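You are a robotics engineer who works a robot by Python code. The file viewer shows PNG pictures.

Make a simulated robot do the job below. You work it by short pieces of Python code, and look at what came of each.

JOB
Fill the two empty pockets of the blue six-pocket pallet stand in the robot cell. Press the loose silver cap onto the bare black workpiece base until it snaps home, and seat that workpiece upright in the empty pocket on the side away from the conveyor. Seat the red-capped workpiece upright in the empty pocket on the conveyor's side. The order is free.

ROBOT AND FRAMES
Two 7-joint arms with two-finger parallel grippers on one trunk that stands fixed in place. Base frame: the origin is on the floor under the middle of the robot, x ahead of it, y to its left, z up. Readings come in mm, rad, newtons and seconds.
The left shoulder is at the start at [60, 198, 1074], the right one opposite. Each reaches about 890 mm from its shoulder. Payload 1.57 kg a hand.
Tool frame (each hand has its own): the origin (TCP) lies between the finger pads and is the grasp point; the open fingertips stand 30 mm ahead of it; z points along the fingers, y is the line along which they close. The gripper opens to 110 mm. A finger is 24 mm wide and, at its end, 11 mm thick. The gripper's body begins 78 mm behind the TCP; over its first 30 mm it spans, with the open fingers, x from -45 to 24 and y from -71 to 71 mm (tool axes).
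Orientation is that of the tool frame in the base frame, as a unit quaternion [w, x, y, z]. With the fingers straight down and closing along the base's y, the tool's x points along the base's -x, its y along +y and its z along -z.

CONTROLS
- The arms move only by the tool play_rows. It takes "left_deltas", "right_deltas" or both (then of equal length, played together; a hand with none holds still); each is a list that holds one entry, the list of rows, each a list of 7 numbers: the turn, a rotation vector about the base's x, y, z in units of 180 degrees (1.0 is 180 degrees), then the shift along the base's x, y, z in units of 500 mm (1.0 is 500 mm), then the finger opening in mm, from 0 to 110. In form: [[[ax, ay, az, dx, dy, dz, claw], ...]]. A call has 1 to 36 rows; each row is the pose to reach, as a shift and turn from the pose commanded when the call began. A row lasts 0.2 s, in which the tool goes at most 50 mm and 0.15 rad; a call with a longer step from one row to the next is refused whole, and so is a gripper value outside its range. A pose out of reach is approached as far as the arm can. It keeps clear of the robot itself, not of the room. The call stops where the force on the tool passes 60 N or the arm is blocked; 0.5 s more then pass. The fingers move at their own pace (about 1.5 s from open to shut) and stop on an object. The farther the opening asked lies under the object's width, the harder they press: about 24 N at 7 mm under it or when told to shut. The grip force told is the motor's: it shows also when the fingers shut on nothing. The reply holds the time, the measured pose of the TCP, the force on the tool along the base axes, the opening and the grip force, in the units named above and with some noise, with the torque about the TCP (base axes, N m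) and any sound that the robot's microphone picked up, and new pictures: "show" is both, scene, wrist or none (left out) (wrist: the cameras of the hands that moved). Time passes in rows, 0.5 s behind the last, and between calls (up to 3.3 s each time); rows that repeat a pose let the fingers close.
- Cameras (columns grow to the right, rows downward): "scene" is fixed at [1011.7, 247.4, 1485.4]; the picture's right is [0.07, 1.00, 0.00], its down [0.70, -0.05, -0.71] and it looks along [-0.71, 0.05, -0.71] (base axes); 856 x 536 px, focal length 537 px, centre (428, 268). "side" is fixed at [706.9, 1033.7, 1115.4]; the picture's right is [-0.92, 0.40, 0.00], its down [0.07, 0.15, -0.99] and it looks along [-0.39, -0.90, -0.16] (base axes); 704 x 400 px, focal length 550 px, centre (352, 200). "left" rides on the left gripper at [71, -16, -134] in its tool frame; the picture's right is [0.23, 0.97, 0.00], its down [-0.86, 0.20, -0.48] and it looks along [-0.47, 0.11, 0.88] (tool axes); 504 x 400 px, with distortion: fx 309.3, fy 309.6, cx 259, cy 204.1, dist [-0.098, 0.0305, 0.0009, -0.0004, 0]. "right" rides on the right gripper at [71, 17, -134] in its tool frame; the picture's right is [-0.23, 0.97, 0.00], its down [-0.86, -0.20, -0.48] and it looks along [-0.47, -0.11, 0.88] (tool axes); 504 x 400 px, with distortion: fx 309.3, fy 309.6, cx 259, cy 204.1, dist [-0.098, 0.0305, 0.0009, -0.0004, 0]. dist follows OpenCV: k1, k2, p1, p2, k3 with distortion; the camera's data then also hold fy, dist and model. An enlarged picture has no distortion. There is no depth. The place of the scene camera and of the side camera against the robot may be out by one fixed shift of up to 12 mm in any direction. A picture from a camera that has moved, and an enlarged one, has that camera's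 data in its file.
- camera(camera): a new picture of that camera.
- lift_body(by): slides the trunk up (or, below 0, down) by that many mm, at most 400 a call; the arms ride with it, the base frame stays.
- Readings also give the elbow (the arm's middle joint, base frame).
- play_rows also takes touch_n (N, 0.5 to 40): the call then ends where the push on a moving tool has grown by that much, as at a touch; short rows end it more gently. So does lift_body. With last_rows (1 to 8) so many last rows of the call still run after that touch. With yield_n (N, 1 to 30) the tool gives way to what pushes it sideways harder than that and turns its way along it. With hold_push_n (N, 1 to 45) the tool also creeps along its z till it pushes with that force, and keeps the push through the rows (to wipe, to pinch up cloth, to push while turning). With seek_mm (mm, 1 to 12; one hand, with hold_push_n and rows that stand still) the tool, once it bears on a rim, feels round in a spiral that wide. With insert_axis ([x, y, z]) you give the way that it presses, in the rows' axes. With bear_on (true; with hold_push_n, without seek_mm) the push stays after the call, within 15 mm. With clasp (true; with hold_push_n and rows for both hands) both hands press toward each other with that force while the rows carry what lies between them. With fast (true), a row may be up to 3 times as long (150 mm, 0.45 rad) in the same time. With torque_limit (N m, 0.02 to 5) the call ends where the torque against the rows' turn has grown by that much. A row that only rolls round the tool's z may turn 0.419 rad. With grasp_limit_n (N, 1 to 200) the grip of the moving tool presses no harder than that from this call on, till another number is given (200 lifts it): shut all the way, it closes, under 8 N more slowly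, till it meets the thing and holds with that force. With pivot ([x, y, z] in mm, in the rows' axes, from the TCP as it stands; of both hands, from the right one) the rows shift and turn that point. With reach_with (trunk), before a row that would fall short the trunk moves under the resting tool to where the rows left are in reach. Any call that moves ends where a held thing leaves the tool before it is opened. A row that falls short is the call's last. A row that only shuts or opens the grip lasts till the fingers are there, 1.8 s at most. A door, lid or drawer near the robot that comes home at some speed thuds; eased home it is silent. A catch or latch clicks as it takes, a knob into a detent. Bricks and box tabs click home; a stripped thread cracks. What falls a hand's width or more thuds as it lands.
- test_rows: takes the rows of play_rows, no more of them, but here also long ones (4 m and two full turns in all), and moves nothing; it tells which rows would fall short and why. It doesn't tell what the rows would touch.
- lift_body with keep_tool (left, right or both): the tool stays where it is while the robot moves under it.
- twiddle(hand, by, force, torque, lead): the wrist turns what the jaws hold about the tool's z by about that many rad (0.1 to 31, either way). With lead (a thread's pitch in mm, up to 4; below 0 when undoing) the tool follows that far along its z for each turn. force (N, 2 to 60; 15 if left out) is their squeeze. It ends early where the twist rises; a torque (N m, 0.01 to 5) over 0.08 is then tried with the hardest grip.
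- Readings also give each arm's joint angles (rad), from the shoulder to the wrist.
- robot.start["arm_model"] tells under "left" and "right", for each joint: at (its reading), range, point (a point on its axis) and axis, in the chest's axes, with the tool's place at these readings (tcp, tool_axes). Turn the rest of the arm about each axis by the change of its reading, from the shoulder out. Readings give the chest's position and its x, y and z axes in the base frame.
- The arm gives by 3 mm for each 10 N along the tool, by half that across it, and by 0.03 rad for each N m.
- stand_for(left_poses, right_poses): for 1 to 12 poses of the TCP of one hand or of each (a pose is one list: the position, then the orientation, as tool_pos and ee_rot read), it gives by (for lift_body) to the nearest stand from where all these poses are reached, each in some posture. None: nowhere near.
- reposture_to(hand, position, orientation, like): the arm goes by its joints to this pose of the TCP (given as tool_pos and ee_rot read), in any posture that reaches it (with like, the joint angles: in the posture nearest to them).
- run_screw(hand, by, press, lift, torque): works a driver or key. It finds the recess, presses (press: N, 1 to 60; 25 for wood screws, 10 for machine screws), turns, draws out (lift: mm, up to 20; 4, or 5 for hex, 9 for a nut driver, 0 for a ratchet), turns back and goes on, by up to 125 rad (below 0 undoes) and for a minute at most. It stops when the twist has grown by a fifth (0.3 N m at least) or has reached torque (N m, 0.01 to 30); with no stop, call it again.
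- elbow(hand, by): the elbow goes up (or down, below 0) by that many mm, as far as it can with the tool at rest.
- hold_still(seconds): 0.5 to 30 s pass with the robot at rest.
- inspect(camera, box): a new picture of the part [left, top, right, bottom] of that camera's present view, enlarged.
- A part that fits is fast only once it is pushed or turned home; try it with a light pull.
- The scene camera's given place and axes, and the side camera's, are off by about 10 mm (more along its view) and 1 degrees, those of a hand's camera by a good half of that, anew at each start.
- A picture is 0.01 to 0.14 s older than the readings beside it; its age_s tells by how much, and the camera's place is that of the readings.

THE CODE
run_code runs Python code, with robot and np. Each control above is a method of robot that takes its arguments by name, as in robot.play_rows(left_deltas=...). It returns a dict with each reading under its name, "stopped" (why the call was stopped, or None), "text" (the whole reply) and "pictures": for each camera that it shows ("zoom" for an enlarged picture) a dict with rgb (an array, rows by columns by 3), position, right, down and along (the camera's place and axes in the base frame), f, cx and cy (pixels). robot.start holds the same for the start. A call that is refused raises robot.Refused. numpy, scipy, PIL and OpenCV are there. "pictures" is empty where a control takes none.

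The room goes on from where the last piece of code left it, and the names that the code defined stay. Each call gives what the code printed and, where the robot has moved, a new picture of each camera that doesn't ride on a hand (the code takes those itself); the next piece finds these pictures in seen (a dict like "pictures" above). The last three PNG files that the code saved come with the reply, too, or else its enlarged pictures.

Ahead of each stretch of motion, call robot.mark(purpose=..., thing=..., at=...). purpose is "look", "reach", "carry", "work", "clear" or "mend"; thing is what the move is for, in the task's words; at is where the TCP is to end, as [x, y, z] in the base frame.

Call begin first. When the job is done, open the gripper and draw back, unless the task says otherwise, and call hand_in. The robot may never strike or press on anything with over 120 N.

Request:
begin()

```text
The code runs in /workdir/runs/start0.
time: 0.0
left_tool_pos: [278.8, 369.4, 1043.4]
left_ee_rot: [-0.001, -0.001, 1.0, 0.0]
left_wrist_force: [-0.9, -0.8, -0.2]
left_wrist_torque: [0.02, 0.01, -0.01]
left_gripper_width: 110.0
left_grasp_force: 0.2
left_joint angles: [0.665, -0.461, 0.208, 2.229, -0.234, 1.211, -0.405]
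left_elbow: [-17.8, 231.2, 1370.8]
right_tool_pos: [390.3, 21.9, 1073.7]
right_ee_rot: [0.0, 0.0, 1.0, 0.0]
right_wrist_force: [-0.7, 0.1, -0.6]
right_wrist_torque: [-0.04, -0.01, 0.01]
right_gripper_width: 110.3
right_grasp_force: 0.0
right_joint angles: [-0.799, 0.309, -0.093, 1.766, -0.244, 1.307, 0.799]
right_elbow: [152.0, -211.0, 1371.2]
trunk travel left (down, up): [-522.0, 68.0]
chest position: [1.2, 1.1, 1073.1]
chest axes: [[1.0, 0.0004, -0.0007], [-0.0004, 1.0, -0.0007], [0.0007, 0.0007, 1.0]]
at 0 s; pictures: scene, side
```

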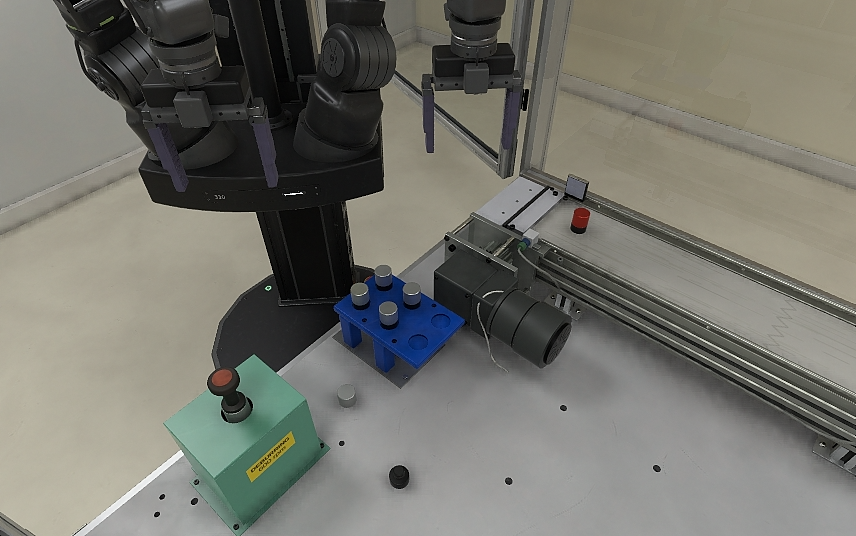

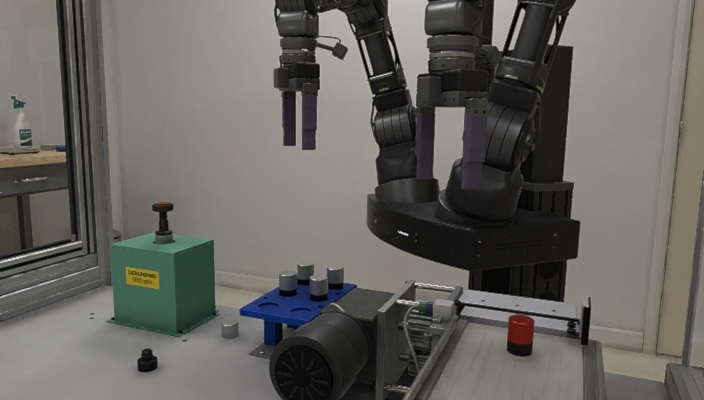

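```python
from PIL import Image
print(robot.start.keys())
print(robot.start['arm_model'])
for k,v in robot.start['pictures'].items():
    print(k,{a:b for a,b in v.items() if a!='rgb'})
def save(p,name):
    Image.fromarray(np.asarray(p['rgb']).astype(np.uint8)).save(name)
Z={}
def zoom(cam,box,name):
    r=robot.inspect(camera=cam,box=box)
    p=r['pictures']['zoom']; Z[name]=p; save(p,name+'.png')
    print(name,p['rgb'].shape,{a:b for a,b in p.items() if a!='rgb'})
    return p
zoom('scene',[320,250,480,390],'s_pal')
zoom('scene',[310,370,430,500],'s_parts')
zoom('scene',[530,170,630,250],'s_red')
```

```text
dict_keys(['stopped', 'text', 'time', 'left_tool_pos', 'left_ee_rot', 'left_wrist_force', 'left_wrist_torque', 'left_gripper_width', 'left_grasp_force', 'left_joint angles', 'left_elbow', 'right_tool_pos', 'right_ee_rot', 'right_wrist_force', 'right_wrist_torque', 'right_gripper_width', 'right_grasp_force', 'right_joint angles', 'right_elbow', 'trunk travel left (down, up)', 'chest position', 'chest axes', 'pictures', 'arm_model'])
{'left': {'at': [0.66532, -0.46147, 0.20769, 2.22896, -0.23387, 1.21126, -0.40509], 'range': [[-2.25147, 2.25147], [-1.46608, 2.05949], [-2.56563, 2.56563], [0.03491, 2.56563], [-2.86234, 2.86234], [-1.41372, 1.41372], [-3.00197, 3.00197]], 'point': [[59.4, 142.8, -150.2], [59.2, 197.7, 0.4], [26.8, 202.1, 86.8], [-19.4, 230.7, 298.6], [80.9, 282.9, 293.9], [276.9, 367.2, 214.1], [277.0, 367.3, 144.1]], 'axis': [[-0.0007, 0.3423, 0.9396], [-0.6172, 0.7392, -0.2697], [0.3509, -0.0482, -0.9352], [-0.4587, 0.8618, -0.2165], [-0.8605, -0.37, 0.3503], [-0.3948, 0.9188, 0.0005], [-0.0014, -0.0011, 1.0]], 'slides': [False, False, False, False, False, False, False], 'tcp': [277.2, 367.5, -28.9], 'tool_axes': [[-1.0, -0.0008, -0.0014], [-0.0008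, 1.0, 0.0012], [0.0014, 0.0011, -1.0]]}, 'right': {'at': [-0.79954, 0.30945, -0.0932, 1.7661, -0.24382, 1.30708, 0.79936], 'range': [[-2.25147, 2.25147], [-1.46608, 2.05949], [-2.56563, 2.56563], [0.03491, 2.56563], [-2.86234, 2.86234], [-1.41372, 1.41372], [-3.00197, 3.00197]], 'point': [[59.4, -144.1, -150.4], [59.2, -199.2, 0.1], [78.8, -210.4, 89.7], [150.7, -212.2, 296.2], [235.4, -137.5, 302.2], [388.7, 20.3, 243.0], [388.8, 20.3, 173.0]], 'axis': [[0.0007, 0.3435, -0.9392], [-0.7172, 0.6546, 0.239], [0.2116, -0.1222, 0.9697], [-0.6523, 0.7212, 0.2332], [0.673, 0.6926, -0.2596], [-0.7172, 0.6969, 0.0], [0.0007, 0.0007, -1.0]], 'slides': [False, False, False, False, False, False, False], 'tcp': [388.9, 20.5, 0.0], 'tool_axes': [[-1.0, -0.0005, -0.0007], [-0.0005, 1.0, 0.0007], [0.0007, 0.0007, -1.0]]}}
scene {'position': array([1011.7,  247.4, 1485.4]), 'right': array([0.0709, 0.9975, 0.    ]), 'down': array([ 0.7047, -0.0501, -0.7078]), 'along': array([-0.706 ,  0.0502, -0.7065]), 'f': 536.9, 'cx': 428.0, 'cy': 268.0, 'age_s': 0.064}
right {'position': array([ 319. ,   38.2, 1206.1]), 'right': array([ 2.256e-01,  9.742e-01, -6.000e-04]), 'down': array([ 0.8557, -0.1979,  0.4782]), 'along': array([ 0.4657, -0.1084, -0.8782]), 'f': 309.3, 'cx': 259.0, 'cy': 204.1, 'fy': 309.6, 'dist': array([-0.098 ,  0.0305,  0.0009, -0.0004,  0.    ]), 'model': 'radial', 'age_s': 0.077}
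left {'position': array([ 208.5,  351.5, 1176.5]), 'right': array([-0.2296,  0.9733, -0.0018]), 'down': array([0.8542, 0.2024, 0.4789]), 'along': array([ 0.4665,  0.1085, -0.8779]), 'f': 309.3, 'cx': 259.0, 'cy': 204.1, 'fy': 309.6, 'dist': array([-0.098 ,  0.0305,  0.0009, -0.0004,  0.    ]), 'model': 'radial', 'age_s': 0.073}
side {'position': array([ 706.9, 1033.7, 1115.4]), 'right': array([-0.9169,  0.3991,  0.    ]), 'down': array([ 0.0652,  0.1497, -0.9866]), 'along': array([-0.3938, -0.9046, -0.1633]), 'f': 549.5, 'cx': 352.0, 'cy': 200.0, 'age_s': 0.064}
s_pal (536, 856, 3) {'position': array([1011.7,  247.4, 1485.4]), 'right': array([0.0709, 0.9975, 0.    ]), 'down': array([ 0.7047, -0.0501, -0.7078]), 'along': array([-0.706 ,  0.0502, -0.7065]), 'f': 2055.4, 'cx': 535.2, 'cy': 68.9, 'age_s': 0.064}
s_parts (536, 856, 3) {'position': array([1011.7,  247.4, 1485.4]), 'right': array([0.0709, 0.9975, 0.    ]), 'down': array([ 0.7047, -0.0501, -0.7078]), 'along': array([-0.706 ,  0.0502, -0.7065]), 'f': 2213.5, 'cx': 667.1, 'cy': -420.6, 'age_s': 0.064}
s_red (536, 856, 3) {'position': array([1011.7,  247.4, 1485.4]), 'right': array([0.0709, 0.9975, 0.    ]), 'down': array([ 0.7047, -0.0501, -0.7078]), 'along': array([-0.706 ,  0.0502, -0.7065]), 'f': 3597.0, 'cx': -590.4, 'cy': 656.6, 'age_s': 0.064}
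at 0 s; pictures: s_pal.png, s_parts.png, s_red.png
```

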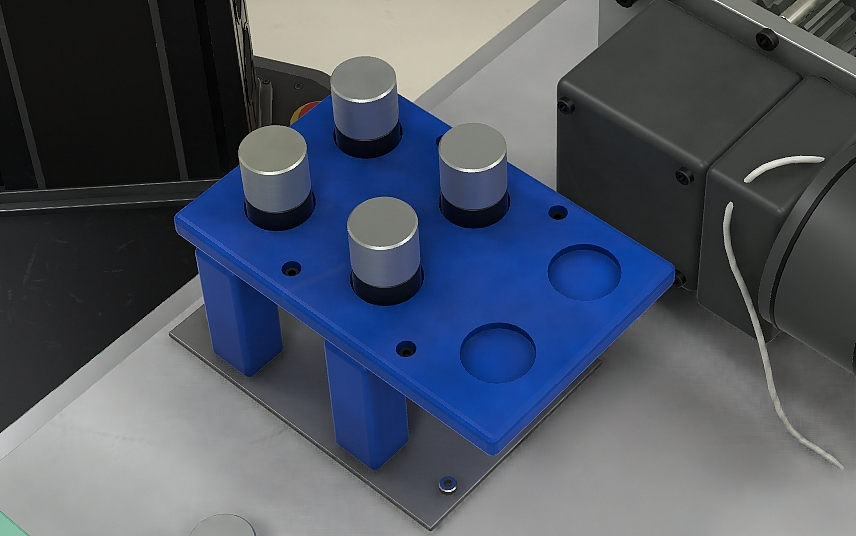

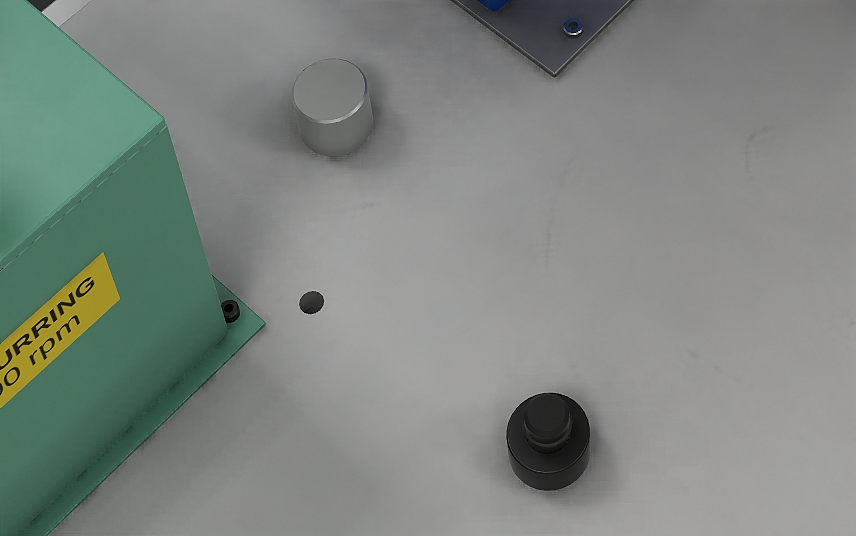

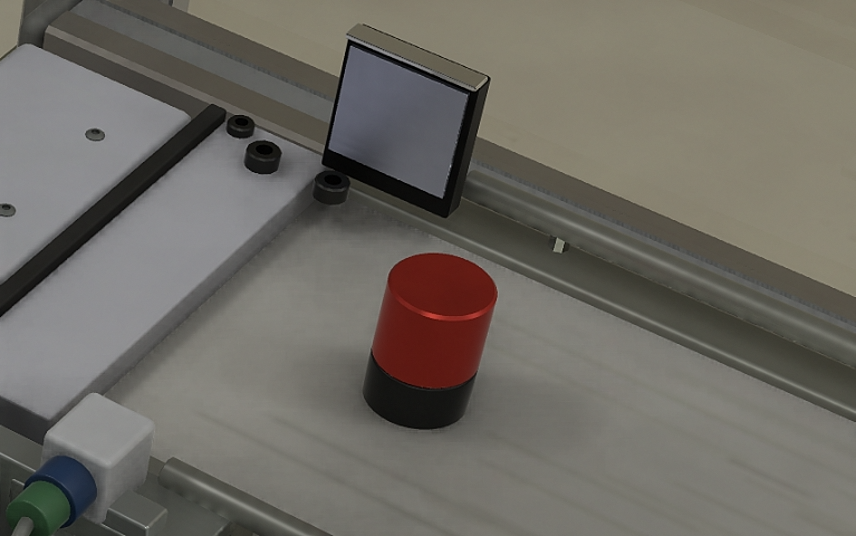

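```python
zoom('side',[230,250,370,340],'d_pal')
zoom('side',[120,305,250,385],'d_parts')
zoom('side',[470,295,590,370],'d_red')
```

```text
d_pal (400, 704, 3) {'position': array([ 706.9, 1033.7, 1115.4]), 'right': array([-0.9169,  0.3991,  0.    ]), 'down': array([ 0.0652,  0.1497, -0.9866]), 'along': array([-0.3938, -0.9046, -0.1633]), 'f': 2442.2, 'cx': 583.1, 'cy': -222.2, 'age_s': 0.064}
d_parts (400, 704, 3) {'position': array([ 706.9, 1033.7, 1115.4]), 'right': array([-0.9169,  0.3991,  0.    ]), 'down': array([ 0.0652,  0.1497, -0.9866]), 'along': array([-0.3938, -0.9046, -0.1633]), 'f': 2747.5, 'cx': 1187.0, 'cy': -525.0, 'age_s': 0.064}
d_red (400, 704, 3) {'position': array([ 706.9, 1033.7, 1115.4]), 'right': array([-0.9169,  0.3991,  0.    ]), 'down': array([ 0.0652,  0.1497, -0.9866]), 'along': array([-0.3938, -0.9046, -0.1633]), 'f': 2930.6, 'cx': -597.3, 'cy': -506.7, 'age_s': 0.064}
at 0 s; pictures: d_pal.png, d_parts.png, d_red.png
```

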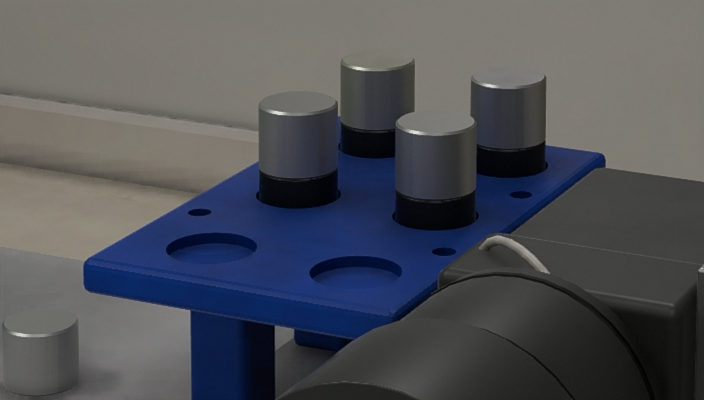

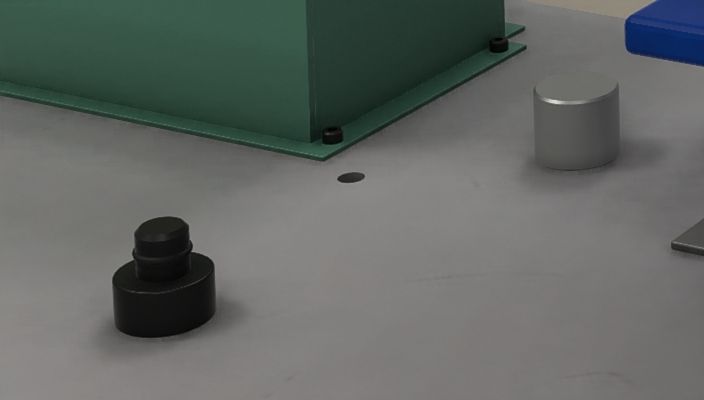

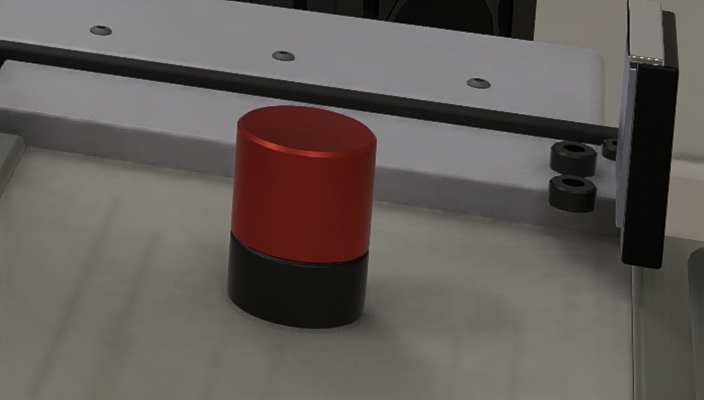

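```python
for c in ['left','right']:
    p=robot.camera(camera=c)['pictures'][c]; Z[c+'0']=p
    Image.fromarray(p['rgb']).resize((1008,800),Image.LANCZOS).save(c+'0.png')
```

```text
at 0 s; pictures: left0.png, right0.png
```

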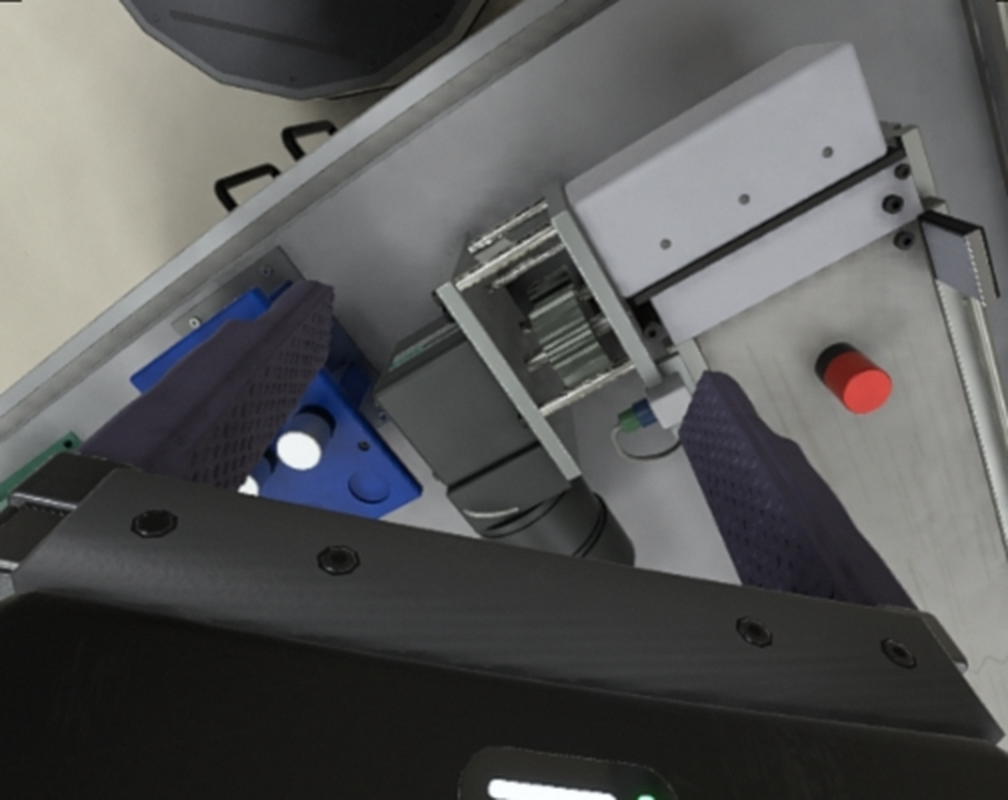

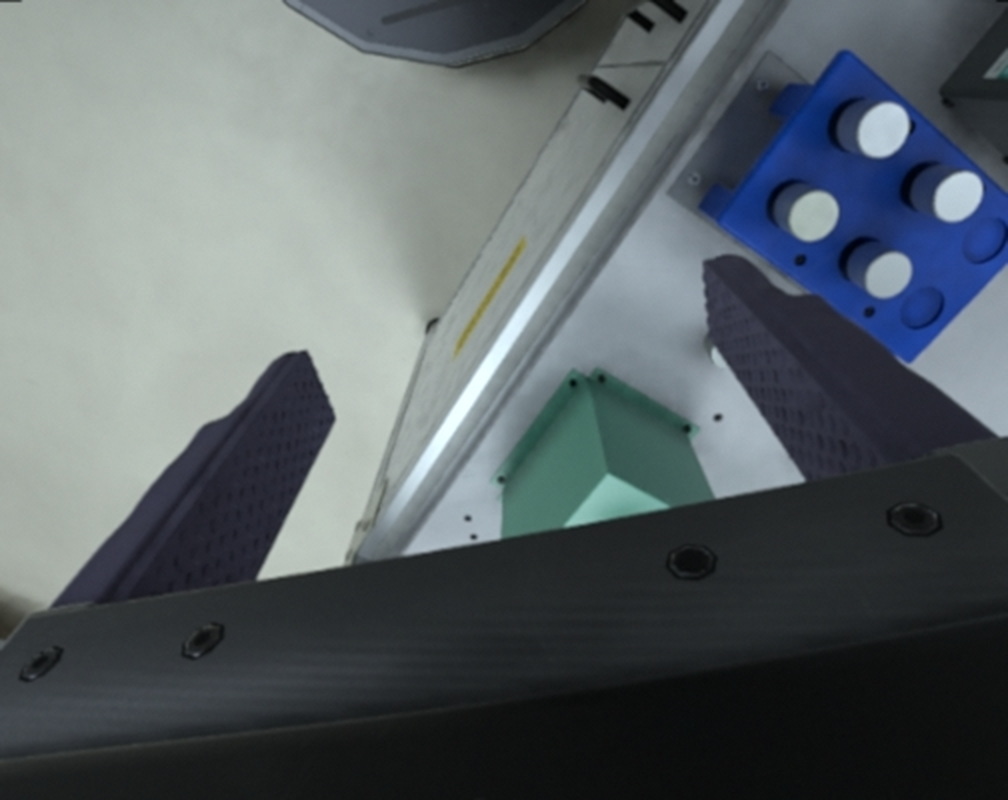

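```python
import cv2
def ray(p,u,v):
    fy=p.get('fy',p['f'])
    x=(u-p['cx'])/p['f']; y=(v-p['cy'])/fy
    if p.get('dist') is not None:
        K=np.array([[p['f'],0,p['cx']],[0,fy,p['cy']],[0,0,1.]])
        x,y=cv2.undistortPoints(np.array([[[u,v]]],float),K,np.array(p['dist']))[0,0]
    d=np.array(p['right'])*x+np.array(p['down'])*y+np.array(p['along'])
    return np.array(p['position'],float),d/np.linalg.norm(d)
def tri(*obs):
    A=np.zeros((3,3));b=np.zeros(3);R=[]
    for n,u,v in obs:
        o,d=ray(Z[n] if isinstance(n,str) else n,u,v);M=np.eye(3)-np.outer(d,d);A+=M;b+=M@o;R.append((o,M))
    X=np.linalg.solve(A,b)
    return X.round(1),[round(float(np.linalg.norm(M@(X-o))),1) for o,M in R]
def atz(p,u,v,z):
    o,d=ray(Z[p] if isinstance(p,str) else p,u,v); return o+d*(z-o[2])/d[2]
print('cap top',tri(('s_parts',330,90),('d_parts',576,87)))
print('base top',tri(('s_parts',547,414),('d_parts',161,226)))
print('hole',tri(('s_parts',311.5,302),('d_parts',351,177)))
print('red top',tri(('s_red',442,286),('d_red',307,130)))
print('pocket far',tri(('s_pal',498,353),('d_pal',212,248)))
print('pocket conv',tri(('s_pal',584.5,272),('d_pal',356,272)))
print('w1',tri(('s_pal',383,222),('d_pal',298,102)))
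print('w2',tri(('s_pal',473,146),('d_pal',435,122)))
print('w3',tri(('s_pal',272,149),('d_pal',377,60)))
print('w4',tri(('s_pal',363,78),('d_pal',508,77)))
zoom('right',[330,10,504,190],'r_pal')
zoom('left',[390,150,470,230],'l_red')
zoom('left',[110,170,230,270],'l_pal')
```

```text
cap top (array([548.1, 152.9, 762.5]), [2.5, 2.5])
base top (array([682.6, 230.2, 770.6]), [2.7, 2.7])
hole (array([621.3, 146.5, 740.8]), [3.0, 3.0])
red top (array([295.4, 570.5, 883.6]), [2.5, 2.5])
pocket far (array([510.1, 268.1, 825.8]), [1.2, 1.2])
pocket conv (array([471.6, 306.2, 825.4]), [0.5, 0.5])
w1 (array([466.4, 224.8, 858.9]), [1.3, 1.3])
w2 (array([427.9, 262.9, 858.3]), [0.5, 0.5])
w3 (array([421.4, 179.3, 857.2]), [1.4, 1.4])
w4 (array([382.7, 217.7, 856.8]), [0.8, 0.8])
r_pal (396, 504, 3) {'position': array([ 319. ,   38.2, 1206.1]), 'right': array([ 2.256e-01,  9.742e-01, -6.000e-04]), 'down': array([ 0.8557, -0.1979,  0.4782]), 'along': array([ 0.4657, -0.1084, -0.8782]), 'f': 624.3, 'cx': -64.5, 'cy': 424.1, 'age_s': 0.077}
l_red (396, 504, 3) {'position': array([ 208.5,  351.5, 1176.5]), 'right': array([-0.2296,  0.9733, -0.0018]), 'down': array([0.8542, 0.2024, 0.4789]), 'along': array([ 0.4665,  0.1085, -0.8779]), 'f': 1462.1, 'cx': -585.9, 'cy': 268.2, 'age_s': 0.073}
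l_pal (396, 504, 3) {'position': array([ 208.5,  351.5, 1176.5]), 'right': array([-0.2296,  0.9733, -0.0018]), 'down': array([0.8542, 0.2024, 0.4789]), 'along': array([ 0.4665,  0.1085, -0.8779]), 'f': 1194.8, 'cx': 603.2, 'cy': 134.8, 'age_s': 0.073}
at 0 s; pictures: r_pal.png, l_red.png, l_pal.png
```

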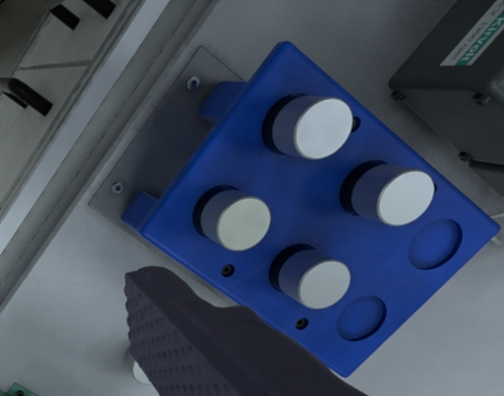

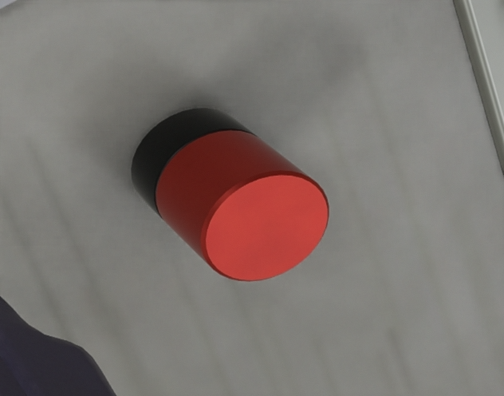

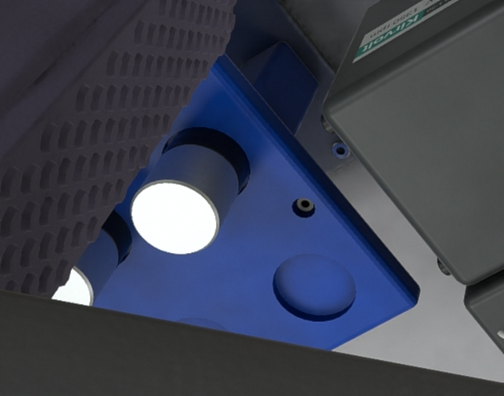

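```python
zoom('scene',[140,100,300,200],'s_rf')
zoom('scene',[400,70,550,165],'s_lf')
zoom('side',[255,80,345,160],'d_rf')
```

```text
s_rf (536, 856, 3) {'position': array([1011.7,  247.4, 1485.4]), 'right': array([0.0709, 0.9975, 0.    ]), 'down': array([ 0.7047, -0.0501, -0.7078]), 'along': array([-0.706 ,  0.0502, -0.7065]), 'f': 2872.2, 'cx': 1540.8, 'cy': 899.3, 'age_s': 0.064}
s_lf (536, 856, 3) {'position': array([1011.7,  247.4, 1485.4]), 'right': array([0.0709, 0.9975, 0.    ]), 'down': array([ 0.7047, -0.0501, -0.7078]), 'along': array([-0.706 ,  0.0502, -0.7065]), 'f': 3029.0, 'cx': 162.8, 'cy': 1117.1, 'age_s': 0.064}
d_rf (400, 704, 3) {'position': array([ 706.9, 1033.7, 1115.4]), 'right': array([-0.9169,  0.3991,  0.    ]), 'down': array([ 0.0652,  0.1497, -0.9866]), 'along': array([-0.3938, -0.9046, -0.1633]), 'f': 2747.5, 'cx': 612.0, 'cy': 600.0, 'age_s': 0.064}
at 0 s; pictures: s_rf.png, s_lf.png, d_rf.png
```

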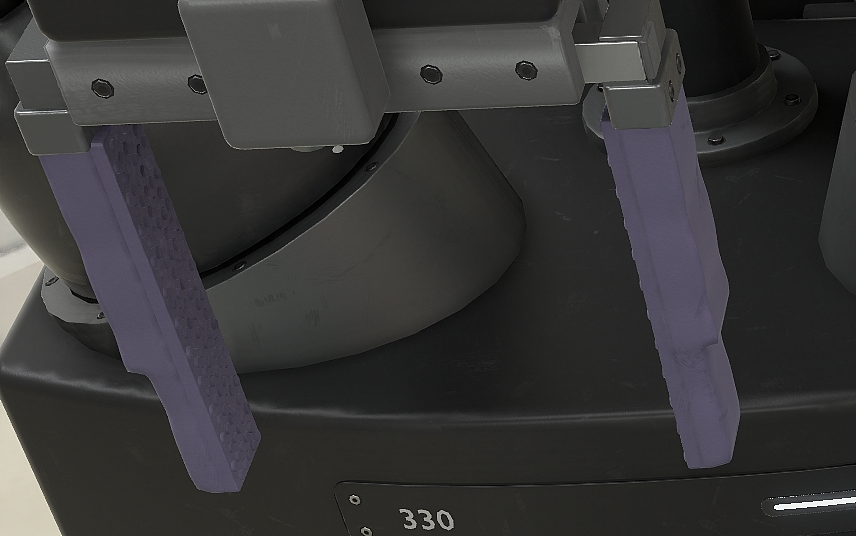

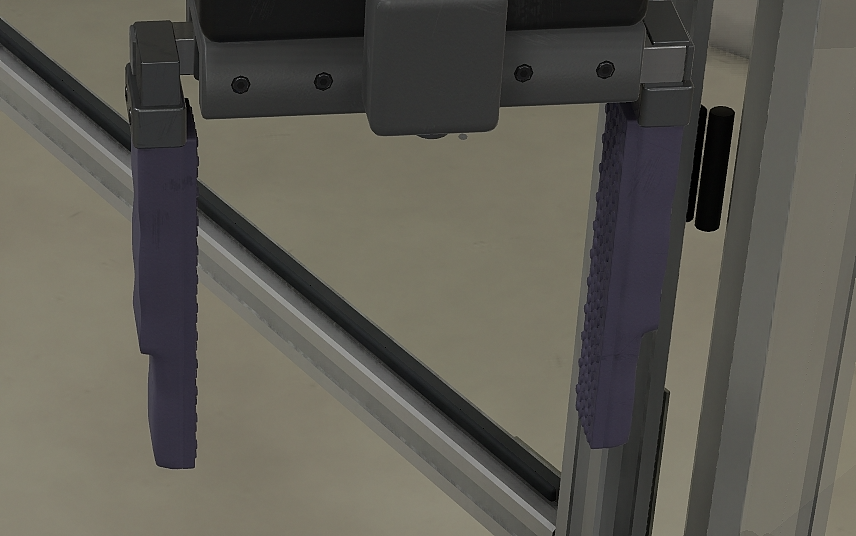

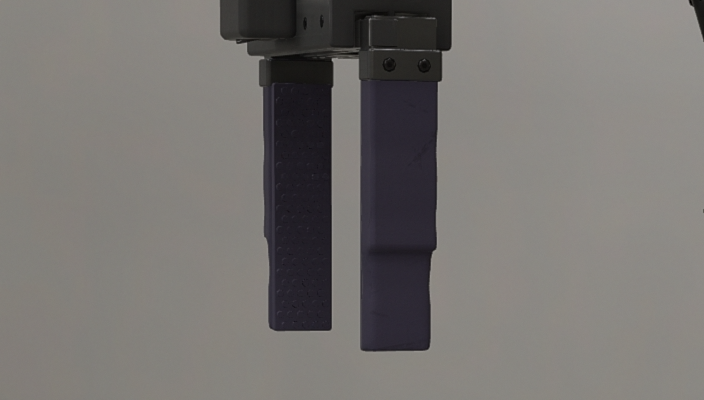

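```python
zoom('side',[400,95,510,200],'d_lf')
zoom('right',[90,100,450,290],'r_f')
zoom('left',[70,110,430,300],'l_f')
```

```text
d_lf (400, 704, 3) {'position': array([ 706.9, 1033.7, 1115.4]), 'right': array([-0.9169,  0.3991,  0.    ]), 'down': array([ 0.0652,  0.1497, -0.9866]), 'along': array([-0.3938, -0.9046, -0.1633]), 'f': 2093.3, 'cx': -40.4, 'cy': 400.0, 'age_s': 0.064}
r_f (396, 504, 3) {'position': array([ 319. ,   38.2, 1206.1]), 'right': array([ 2.256e-01,  9.742e-01, -6.000e-04]), 'down': array([ 0.8557, -0.1979,  0.4782]), 'along': array([ 0.4657, -0.1084, -0.8782]), 'f': 414.9, 'cx': 235.4, 'cy': 210.9, 'age_s': 0.077}
l_f (396, 504, 3) {'position': array([ 208.5,  351.5, 1176.5]), 'right': array([-0.2296,  0.9733, -0.0018]), 'down': array([0.8542, 0.2024, 0.4789]), 'along': array([ 0.4665,  0.1085, -0.8779]), 'f': 415.8, 'cx': 265.0, 'cy': 196.7, 'age_s': 0.073}
at 0 s; pictures: d_lf.png, r_f.png, l_f.png
```

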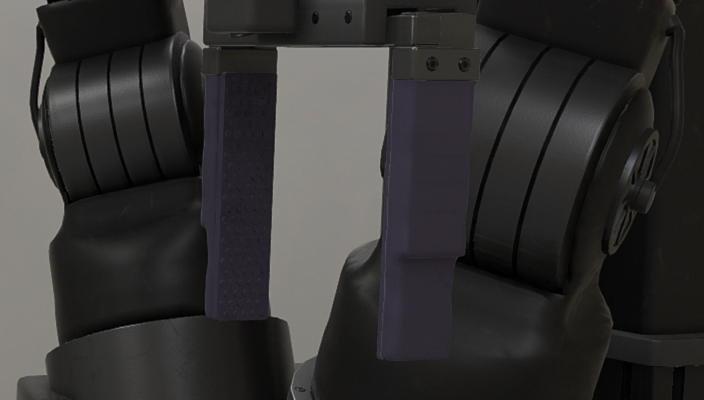

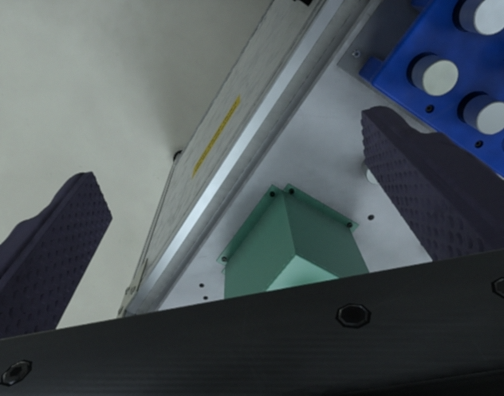

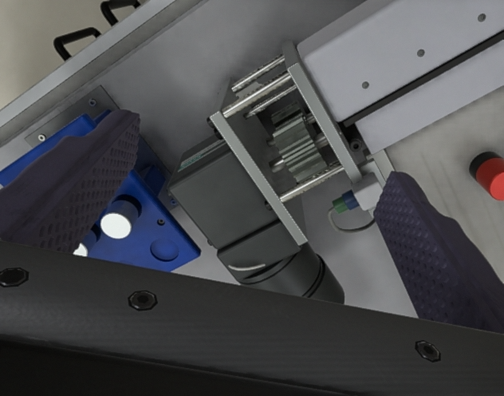

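```python
from scipy.spatial.transform import Rotation as Rot
from PIL import ImageDraw
def q2R(q): return Rot.from_quat([q[1],q[2],q[3],q[0]]).as_matrix()
def R2q(R):
    q=Rot.from_matrix(R).as_quat(); return [q[3],q[0],q[1],q[2]]
def proj(p,X):
    X=np.atleast_2d(X)-np.array(p['position'])
    x=X@np.array(p['right']);y=X@np.array(p['down']);z=X@np.array(p['along'])
    x=x/z;y=y/z
    if p.get('dist') is not None:
        k1,k2,p1,p2,k3=p['dist'];r2=x*x+y*y;s=1+k1*r2+k2*r2*r2
        x,y=x*s+2*p1*x*y+p2*(r2+2*x*x),y*s+p1*(r2+2*y*y)+2*p2*x*y
    return np.stack([p['cx']+p['f']*x,p['cy']+p.get('fy',p['f'])*y],1)
S=robot.start
def zq(cam,box,name):
    r=robot.inspect(camera=cam,box=box)
    p=r['pictures']['zoom']; p['cam']=cam; Z[name]=p
    return p
def bright(a,g=0.6): return (255*(np.asarray(a)/255.)**g).astype(np.uint8)
ims=[]
for h,bx,n in [('right',[125,160,185,220],'r_f1'),('right',[330,110,390,180],'r_f2'),('left',[130,125,190,190],'l_f1'),('left',[320,170,380,235],'l_f2')]:
    p=zq(h,bx,n)
    im=Image.fromarray(bright(p['rgb'])).resize((756,594),Image.LANCZOS);d=ImageDraw.Draw(im)
    R=q2R(S[h+'_ee_rot']);t=np.array(S[h+'_tool_pos'])
    for sx in(-12,12):
        for sy in(-55,55):
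            u,v=proj(p,t+R@np.array([sx,sy,30]))[0]*1.5
            d.ellipse([u-3,v-3,u+3,v+3],outline='red')
    ims.append(im)
W=Image.new('RGB',(1512,1188))
for i,im in enumerate(ims): W.paste(im,(756*(i%2),594*(i//2)))
W.save('fing.png')
r=robot.camera(camera='right'); print(r.keys()); print(r['text'])
for h,ns in [('right',['s_rf','d_rf']),('left',['s_lf','d_lf'])]:
    R=q2R(S[h+'_ee_rot']);t=np.array(S[h+'_tool_pos'])
    for n in ns:
        for sx in(-12,12):
            for sy in(-55,55):
                print(n,sx,sy,proj(Z[n],t+R@np.array([sx,sy,30]))[0].round(1))
```

```text
dict_keys(['stopped', 'text', 'taken', 'pictures'])
taken
s_rf -12 -55 [266.8 494. ]
s_rf -12 55 [705.9 475.5]
s_rf 12 -55 [289.2 438. ]
s_rf 12 55 [718.3 420.3]
d_rf -12 -55 [245.  327.4]
d_rf -12 55 [329.4 345.5]
d_rf 12 -55 [302.8 325.8]
d_rf 12 55 [392.1 343.7]
s_lf -12 -55 [219.2 482.3]
s_lf -12 55 [609.1 466.4]
s_lf 12 -55 [212.  435.3]
s_lf 12 55 [594.3 420. ]
d_lf -12 -55 [197.4 314. ]
d_lf -12 55 [355.9 349.4]
d_lf 12 -55 [249.4 310.9]
d_lf 12 55 [412.9 345.5]
at 0 s; pictures: fing.png
```

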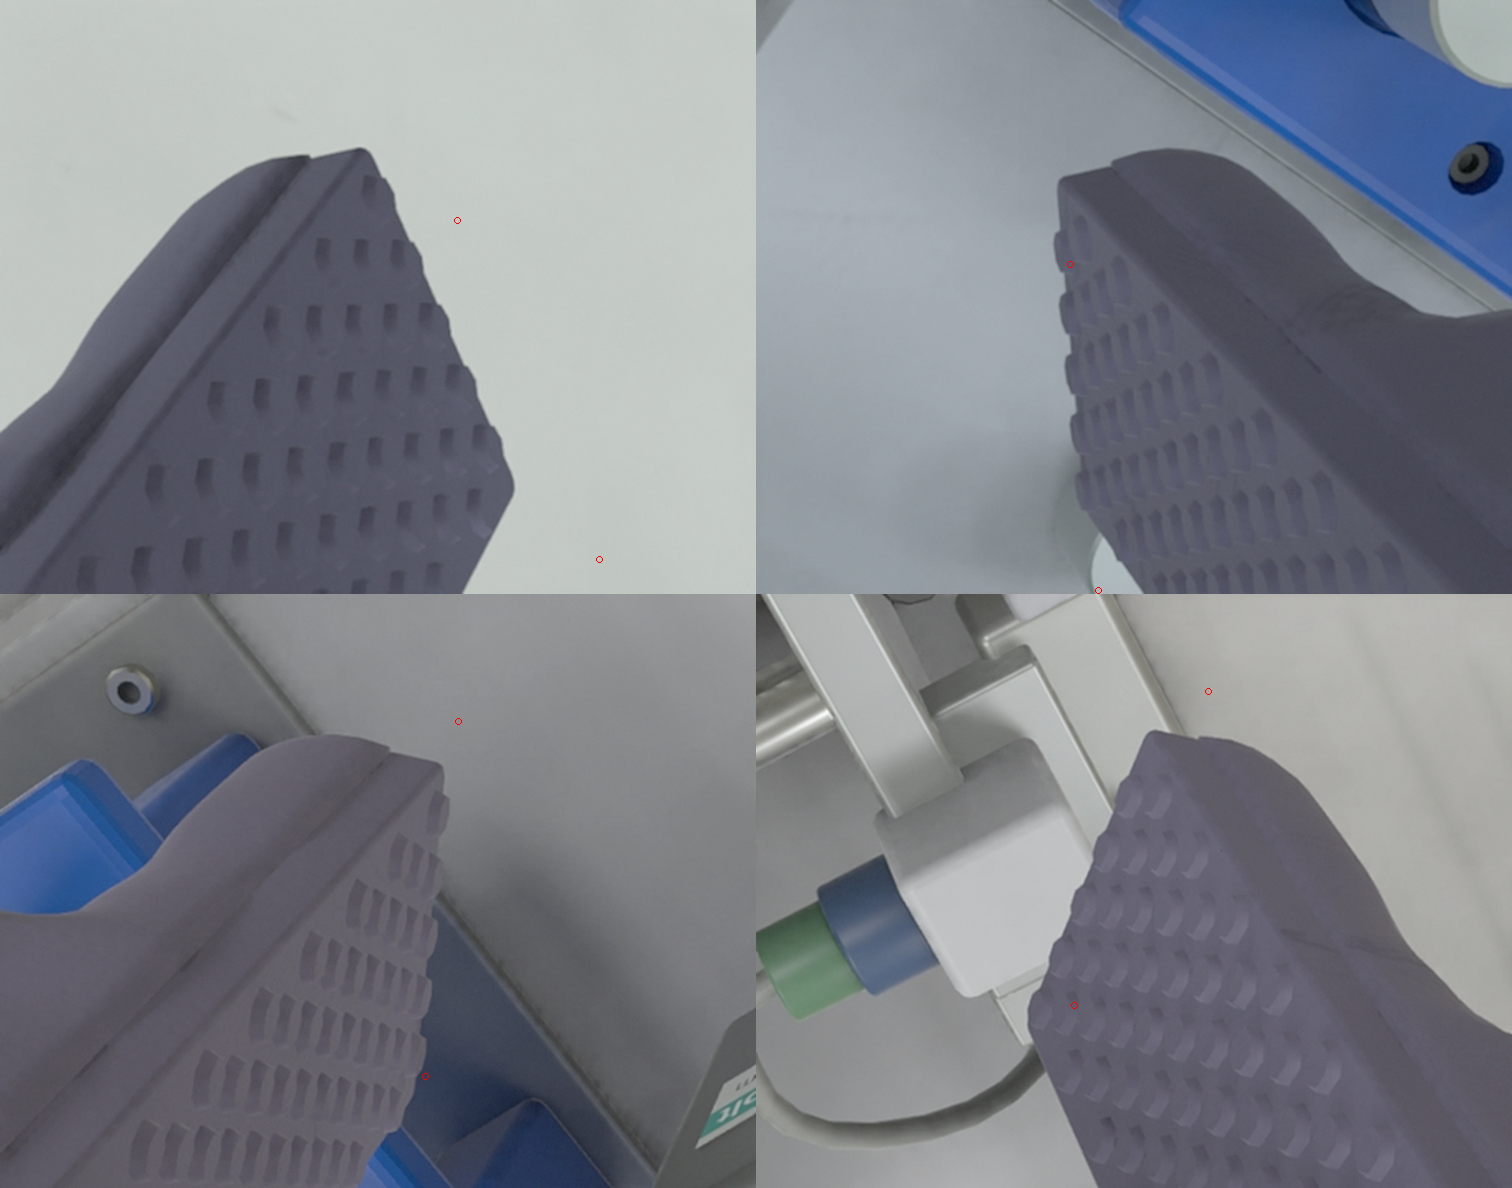

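```python
def grid(names,fn,sc=1.0,g=0.75,cols=2):
    ims=[Image.fromarray(bright(Z[n]['rgb'],g)) for n in names]
    ims=[i.resize((int(i.width*sc),int(i.height*sc)),Image.LANCZOS) for i in ims]
    w=max(i.width for i in ims);h=max(i.height for i in ims)
    W=Image.new('RGB',(w*min(cols,len(ims)),h*((len(ims)+cols-1)//cols)))
    for i,im in enumerate(ims): W.paste(im,(w*(i%cols),h*(i//cols)))
    W.save(fn)
zq('scene',[460,165,610,260],'s_cv'); grid(['s_cv'],'a.png',2)
zq('side',[440,275,610,370],'d_cv'); grid(['d_cv'],'b.png',2)
zq('left',[310,50,480,185],'l_cv'); grid(['l_cv'],'c.png',2)
```

```text
at 0 s; pictures: a.png, b.png, c.png
```

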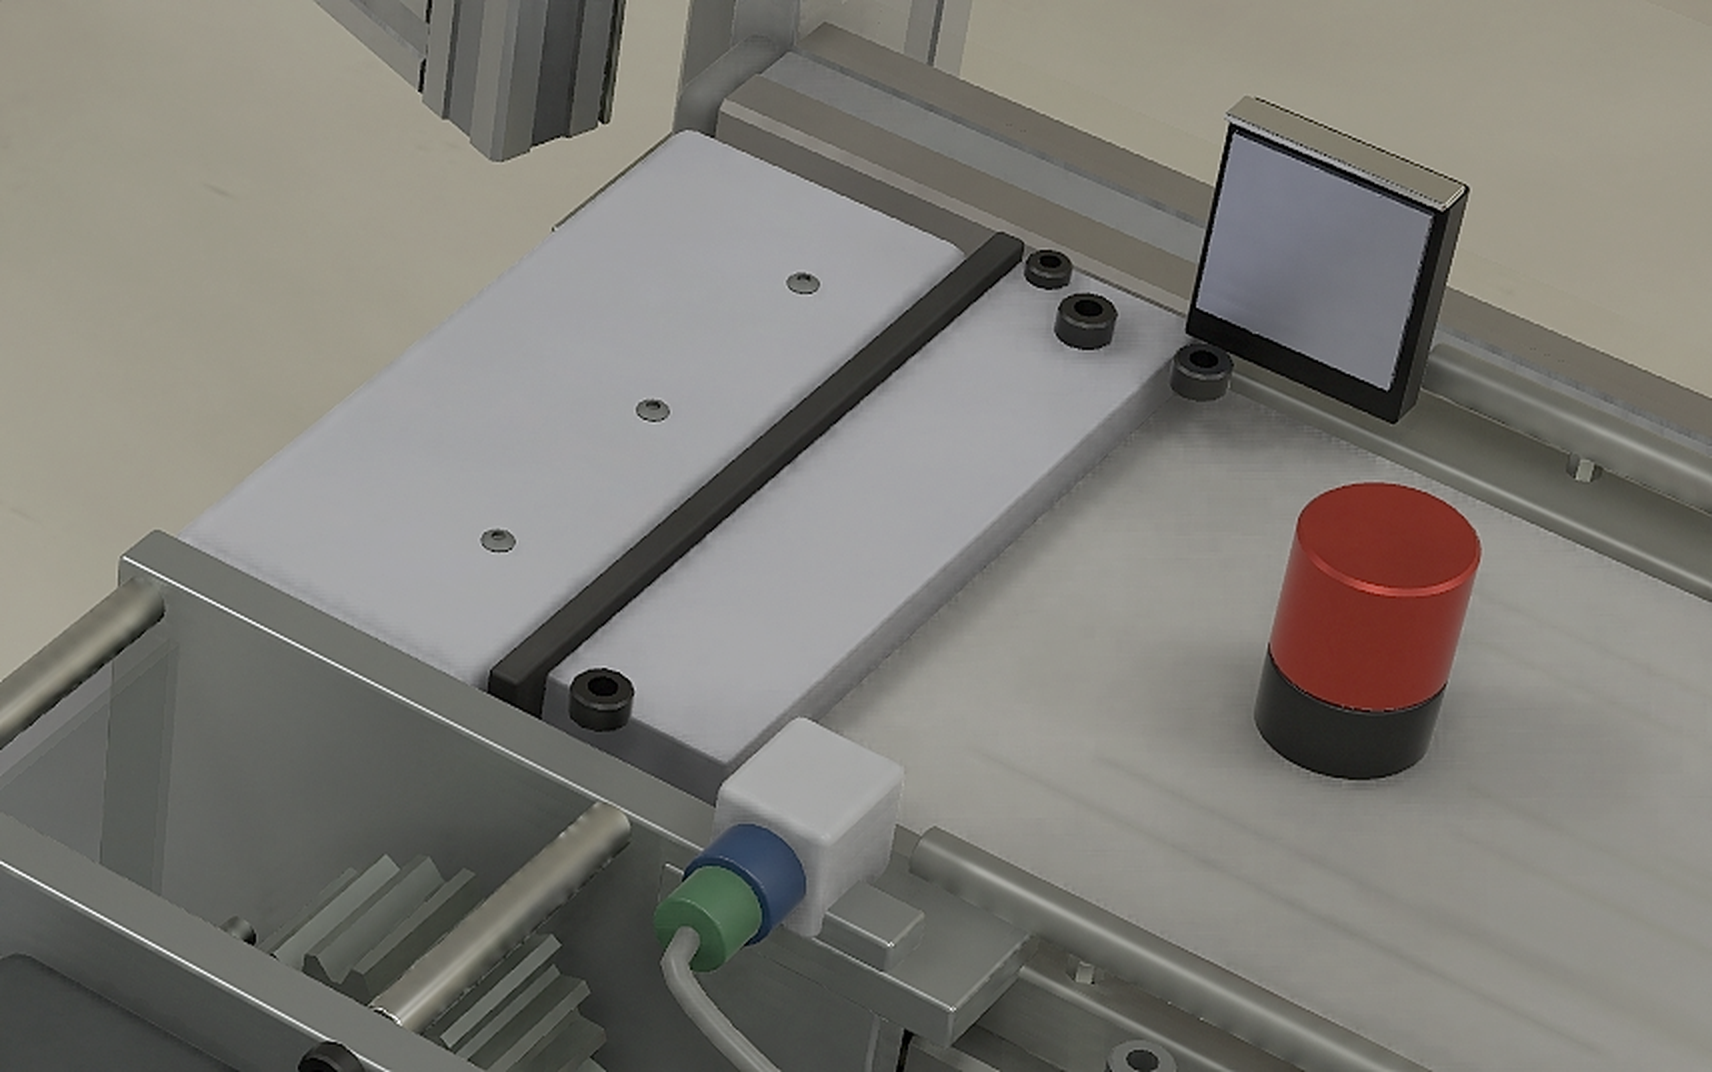

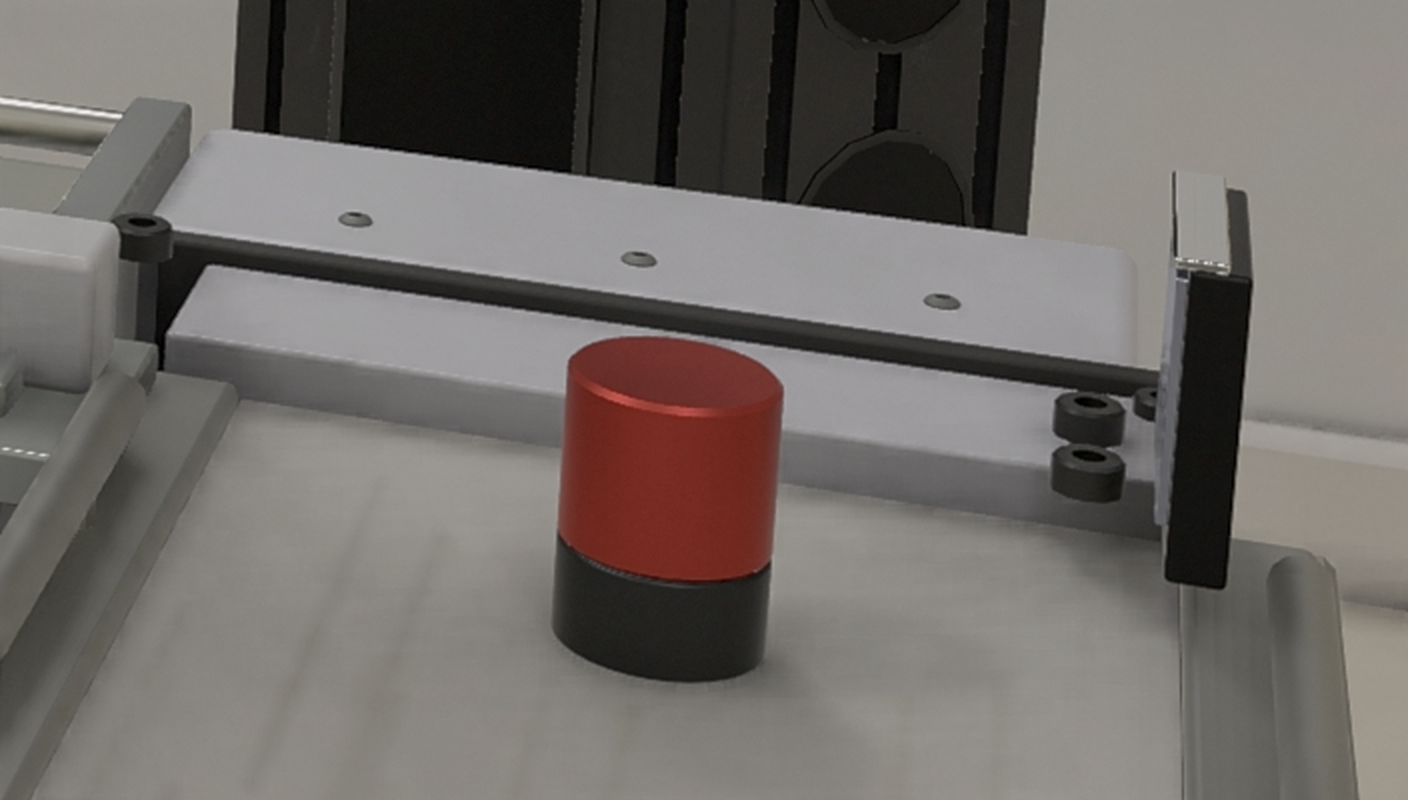

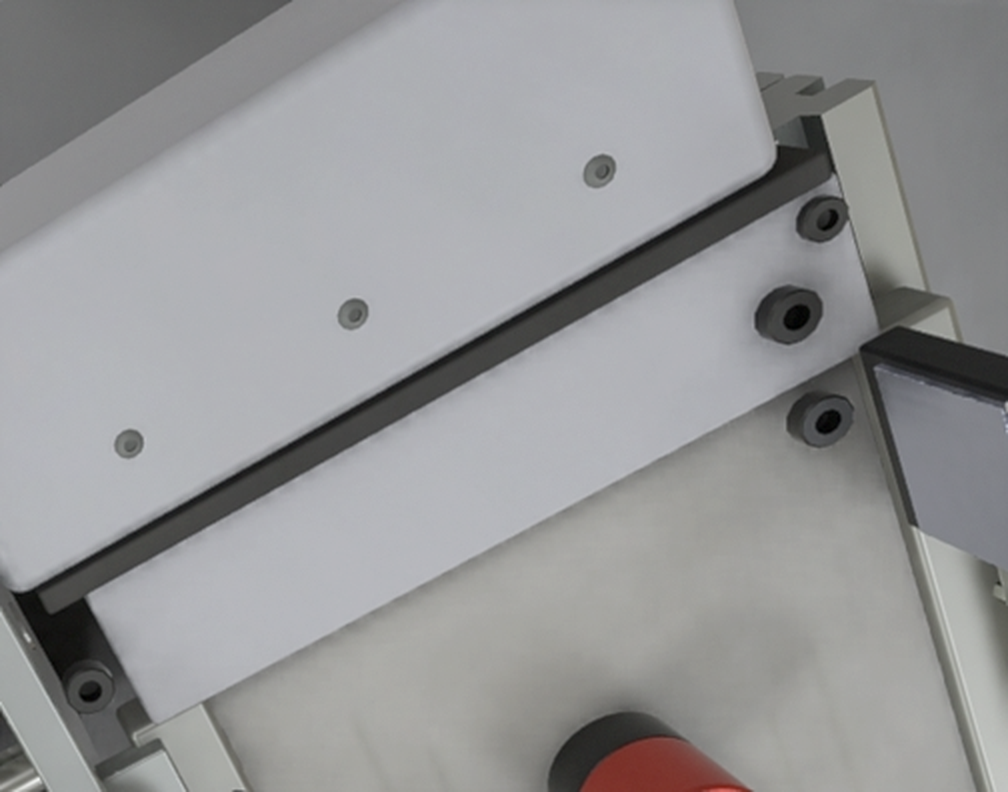

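```python
zq('scene',[140,390,360,536],'s_g'); grid(['s_g'],'a2.png',2)
zq('side',[75,225,255,345],'d_g'); grid(['d_g'],'b2.png',2)
zq('right',[220,170,370,280],'r_g'); grid(['r_g'],'c2.png',2)
```

```text
at 0 s; pictures: a2.png, b2.png, c2.png
```

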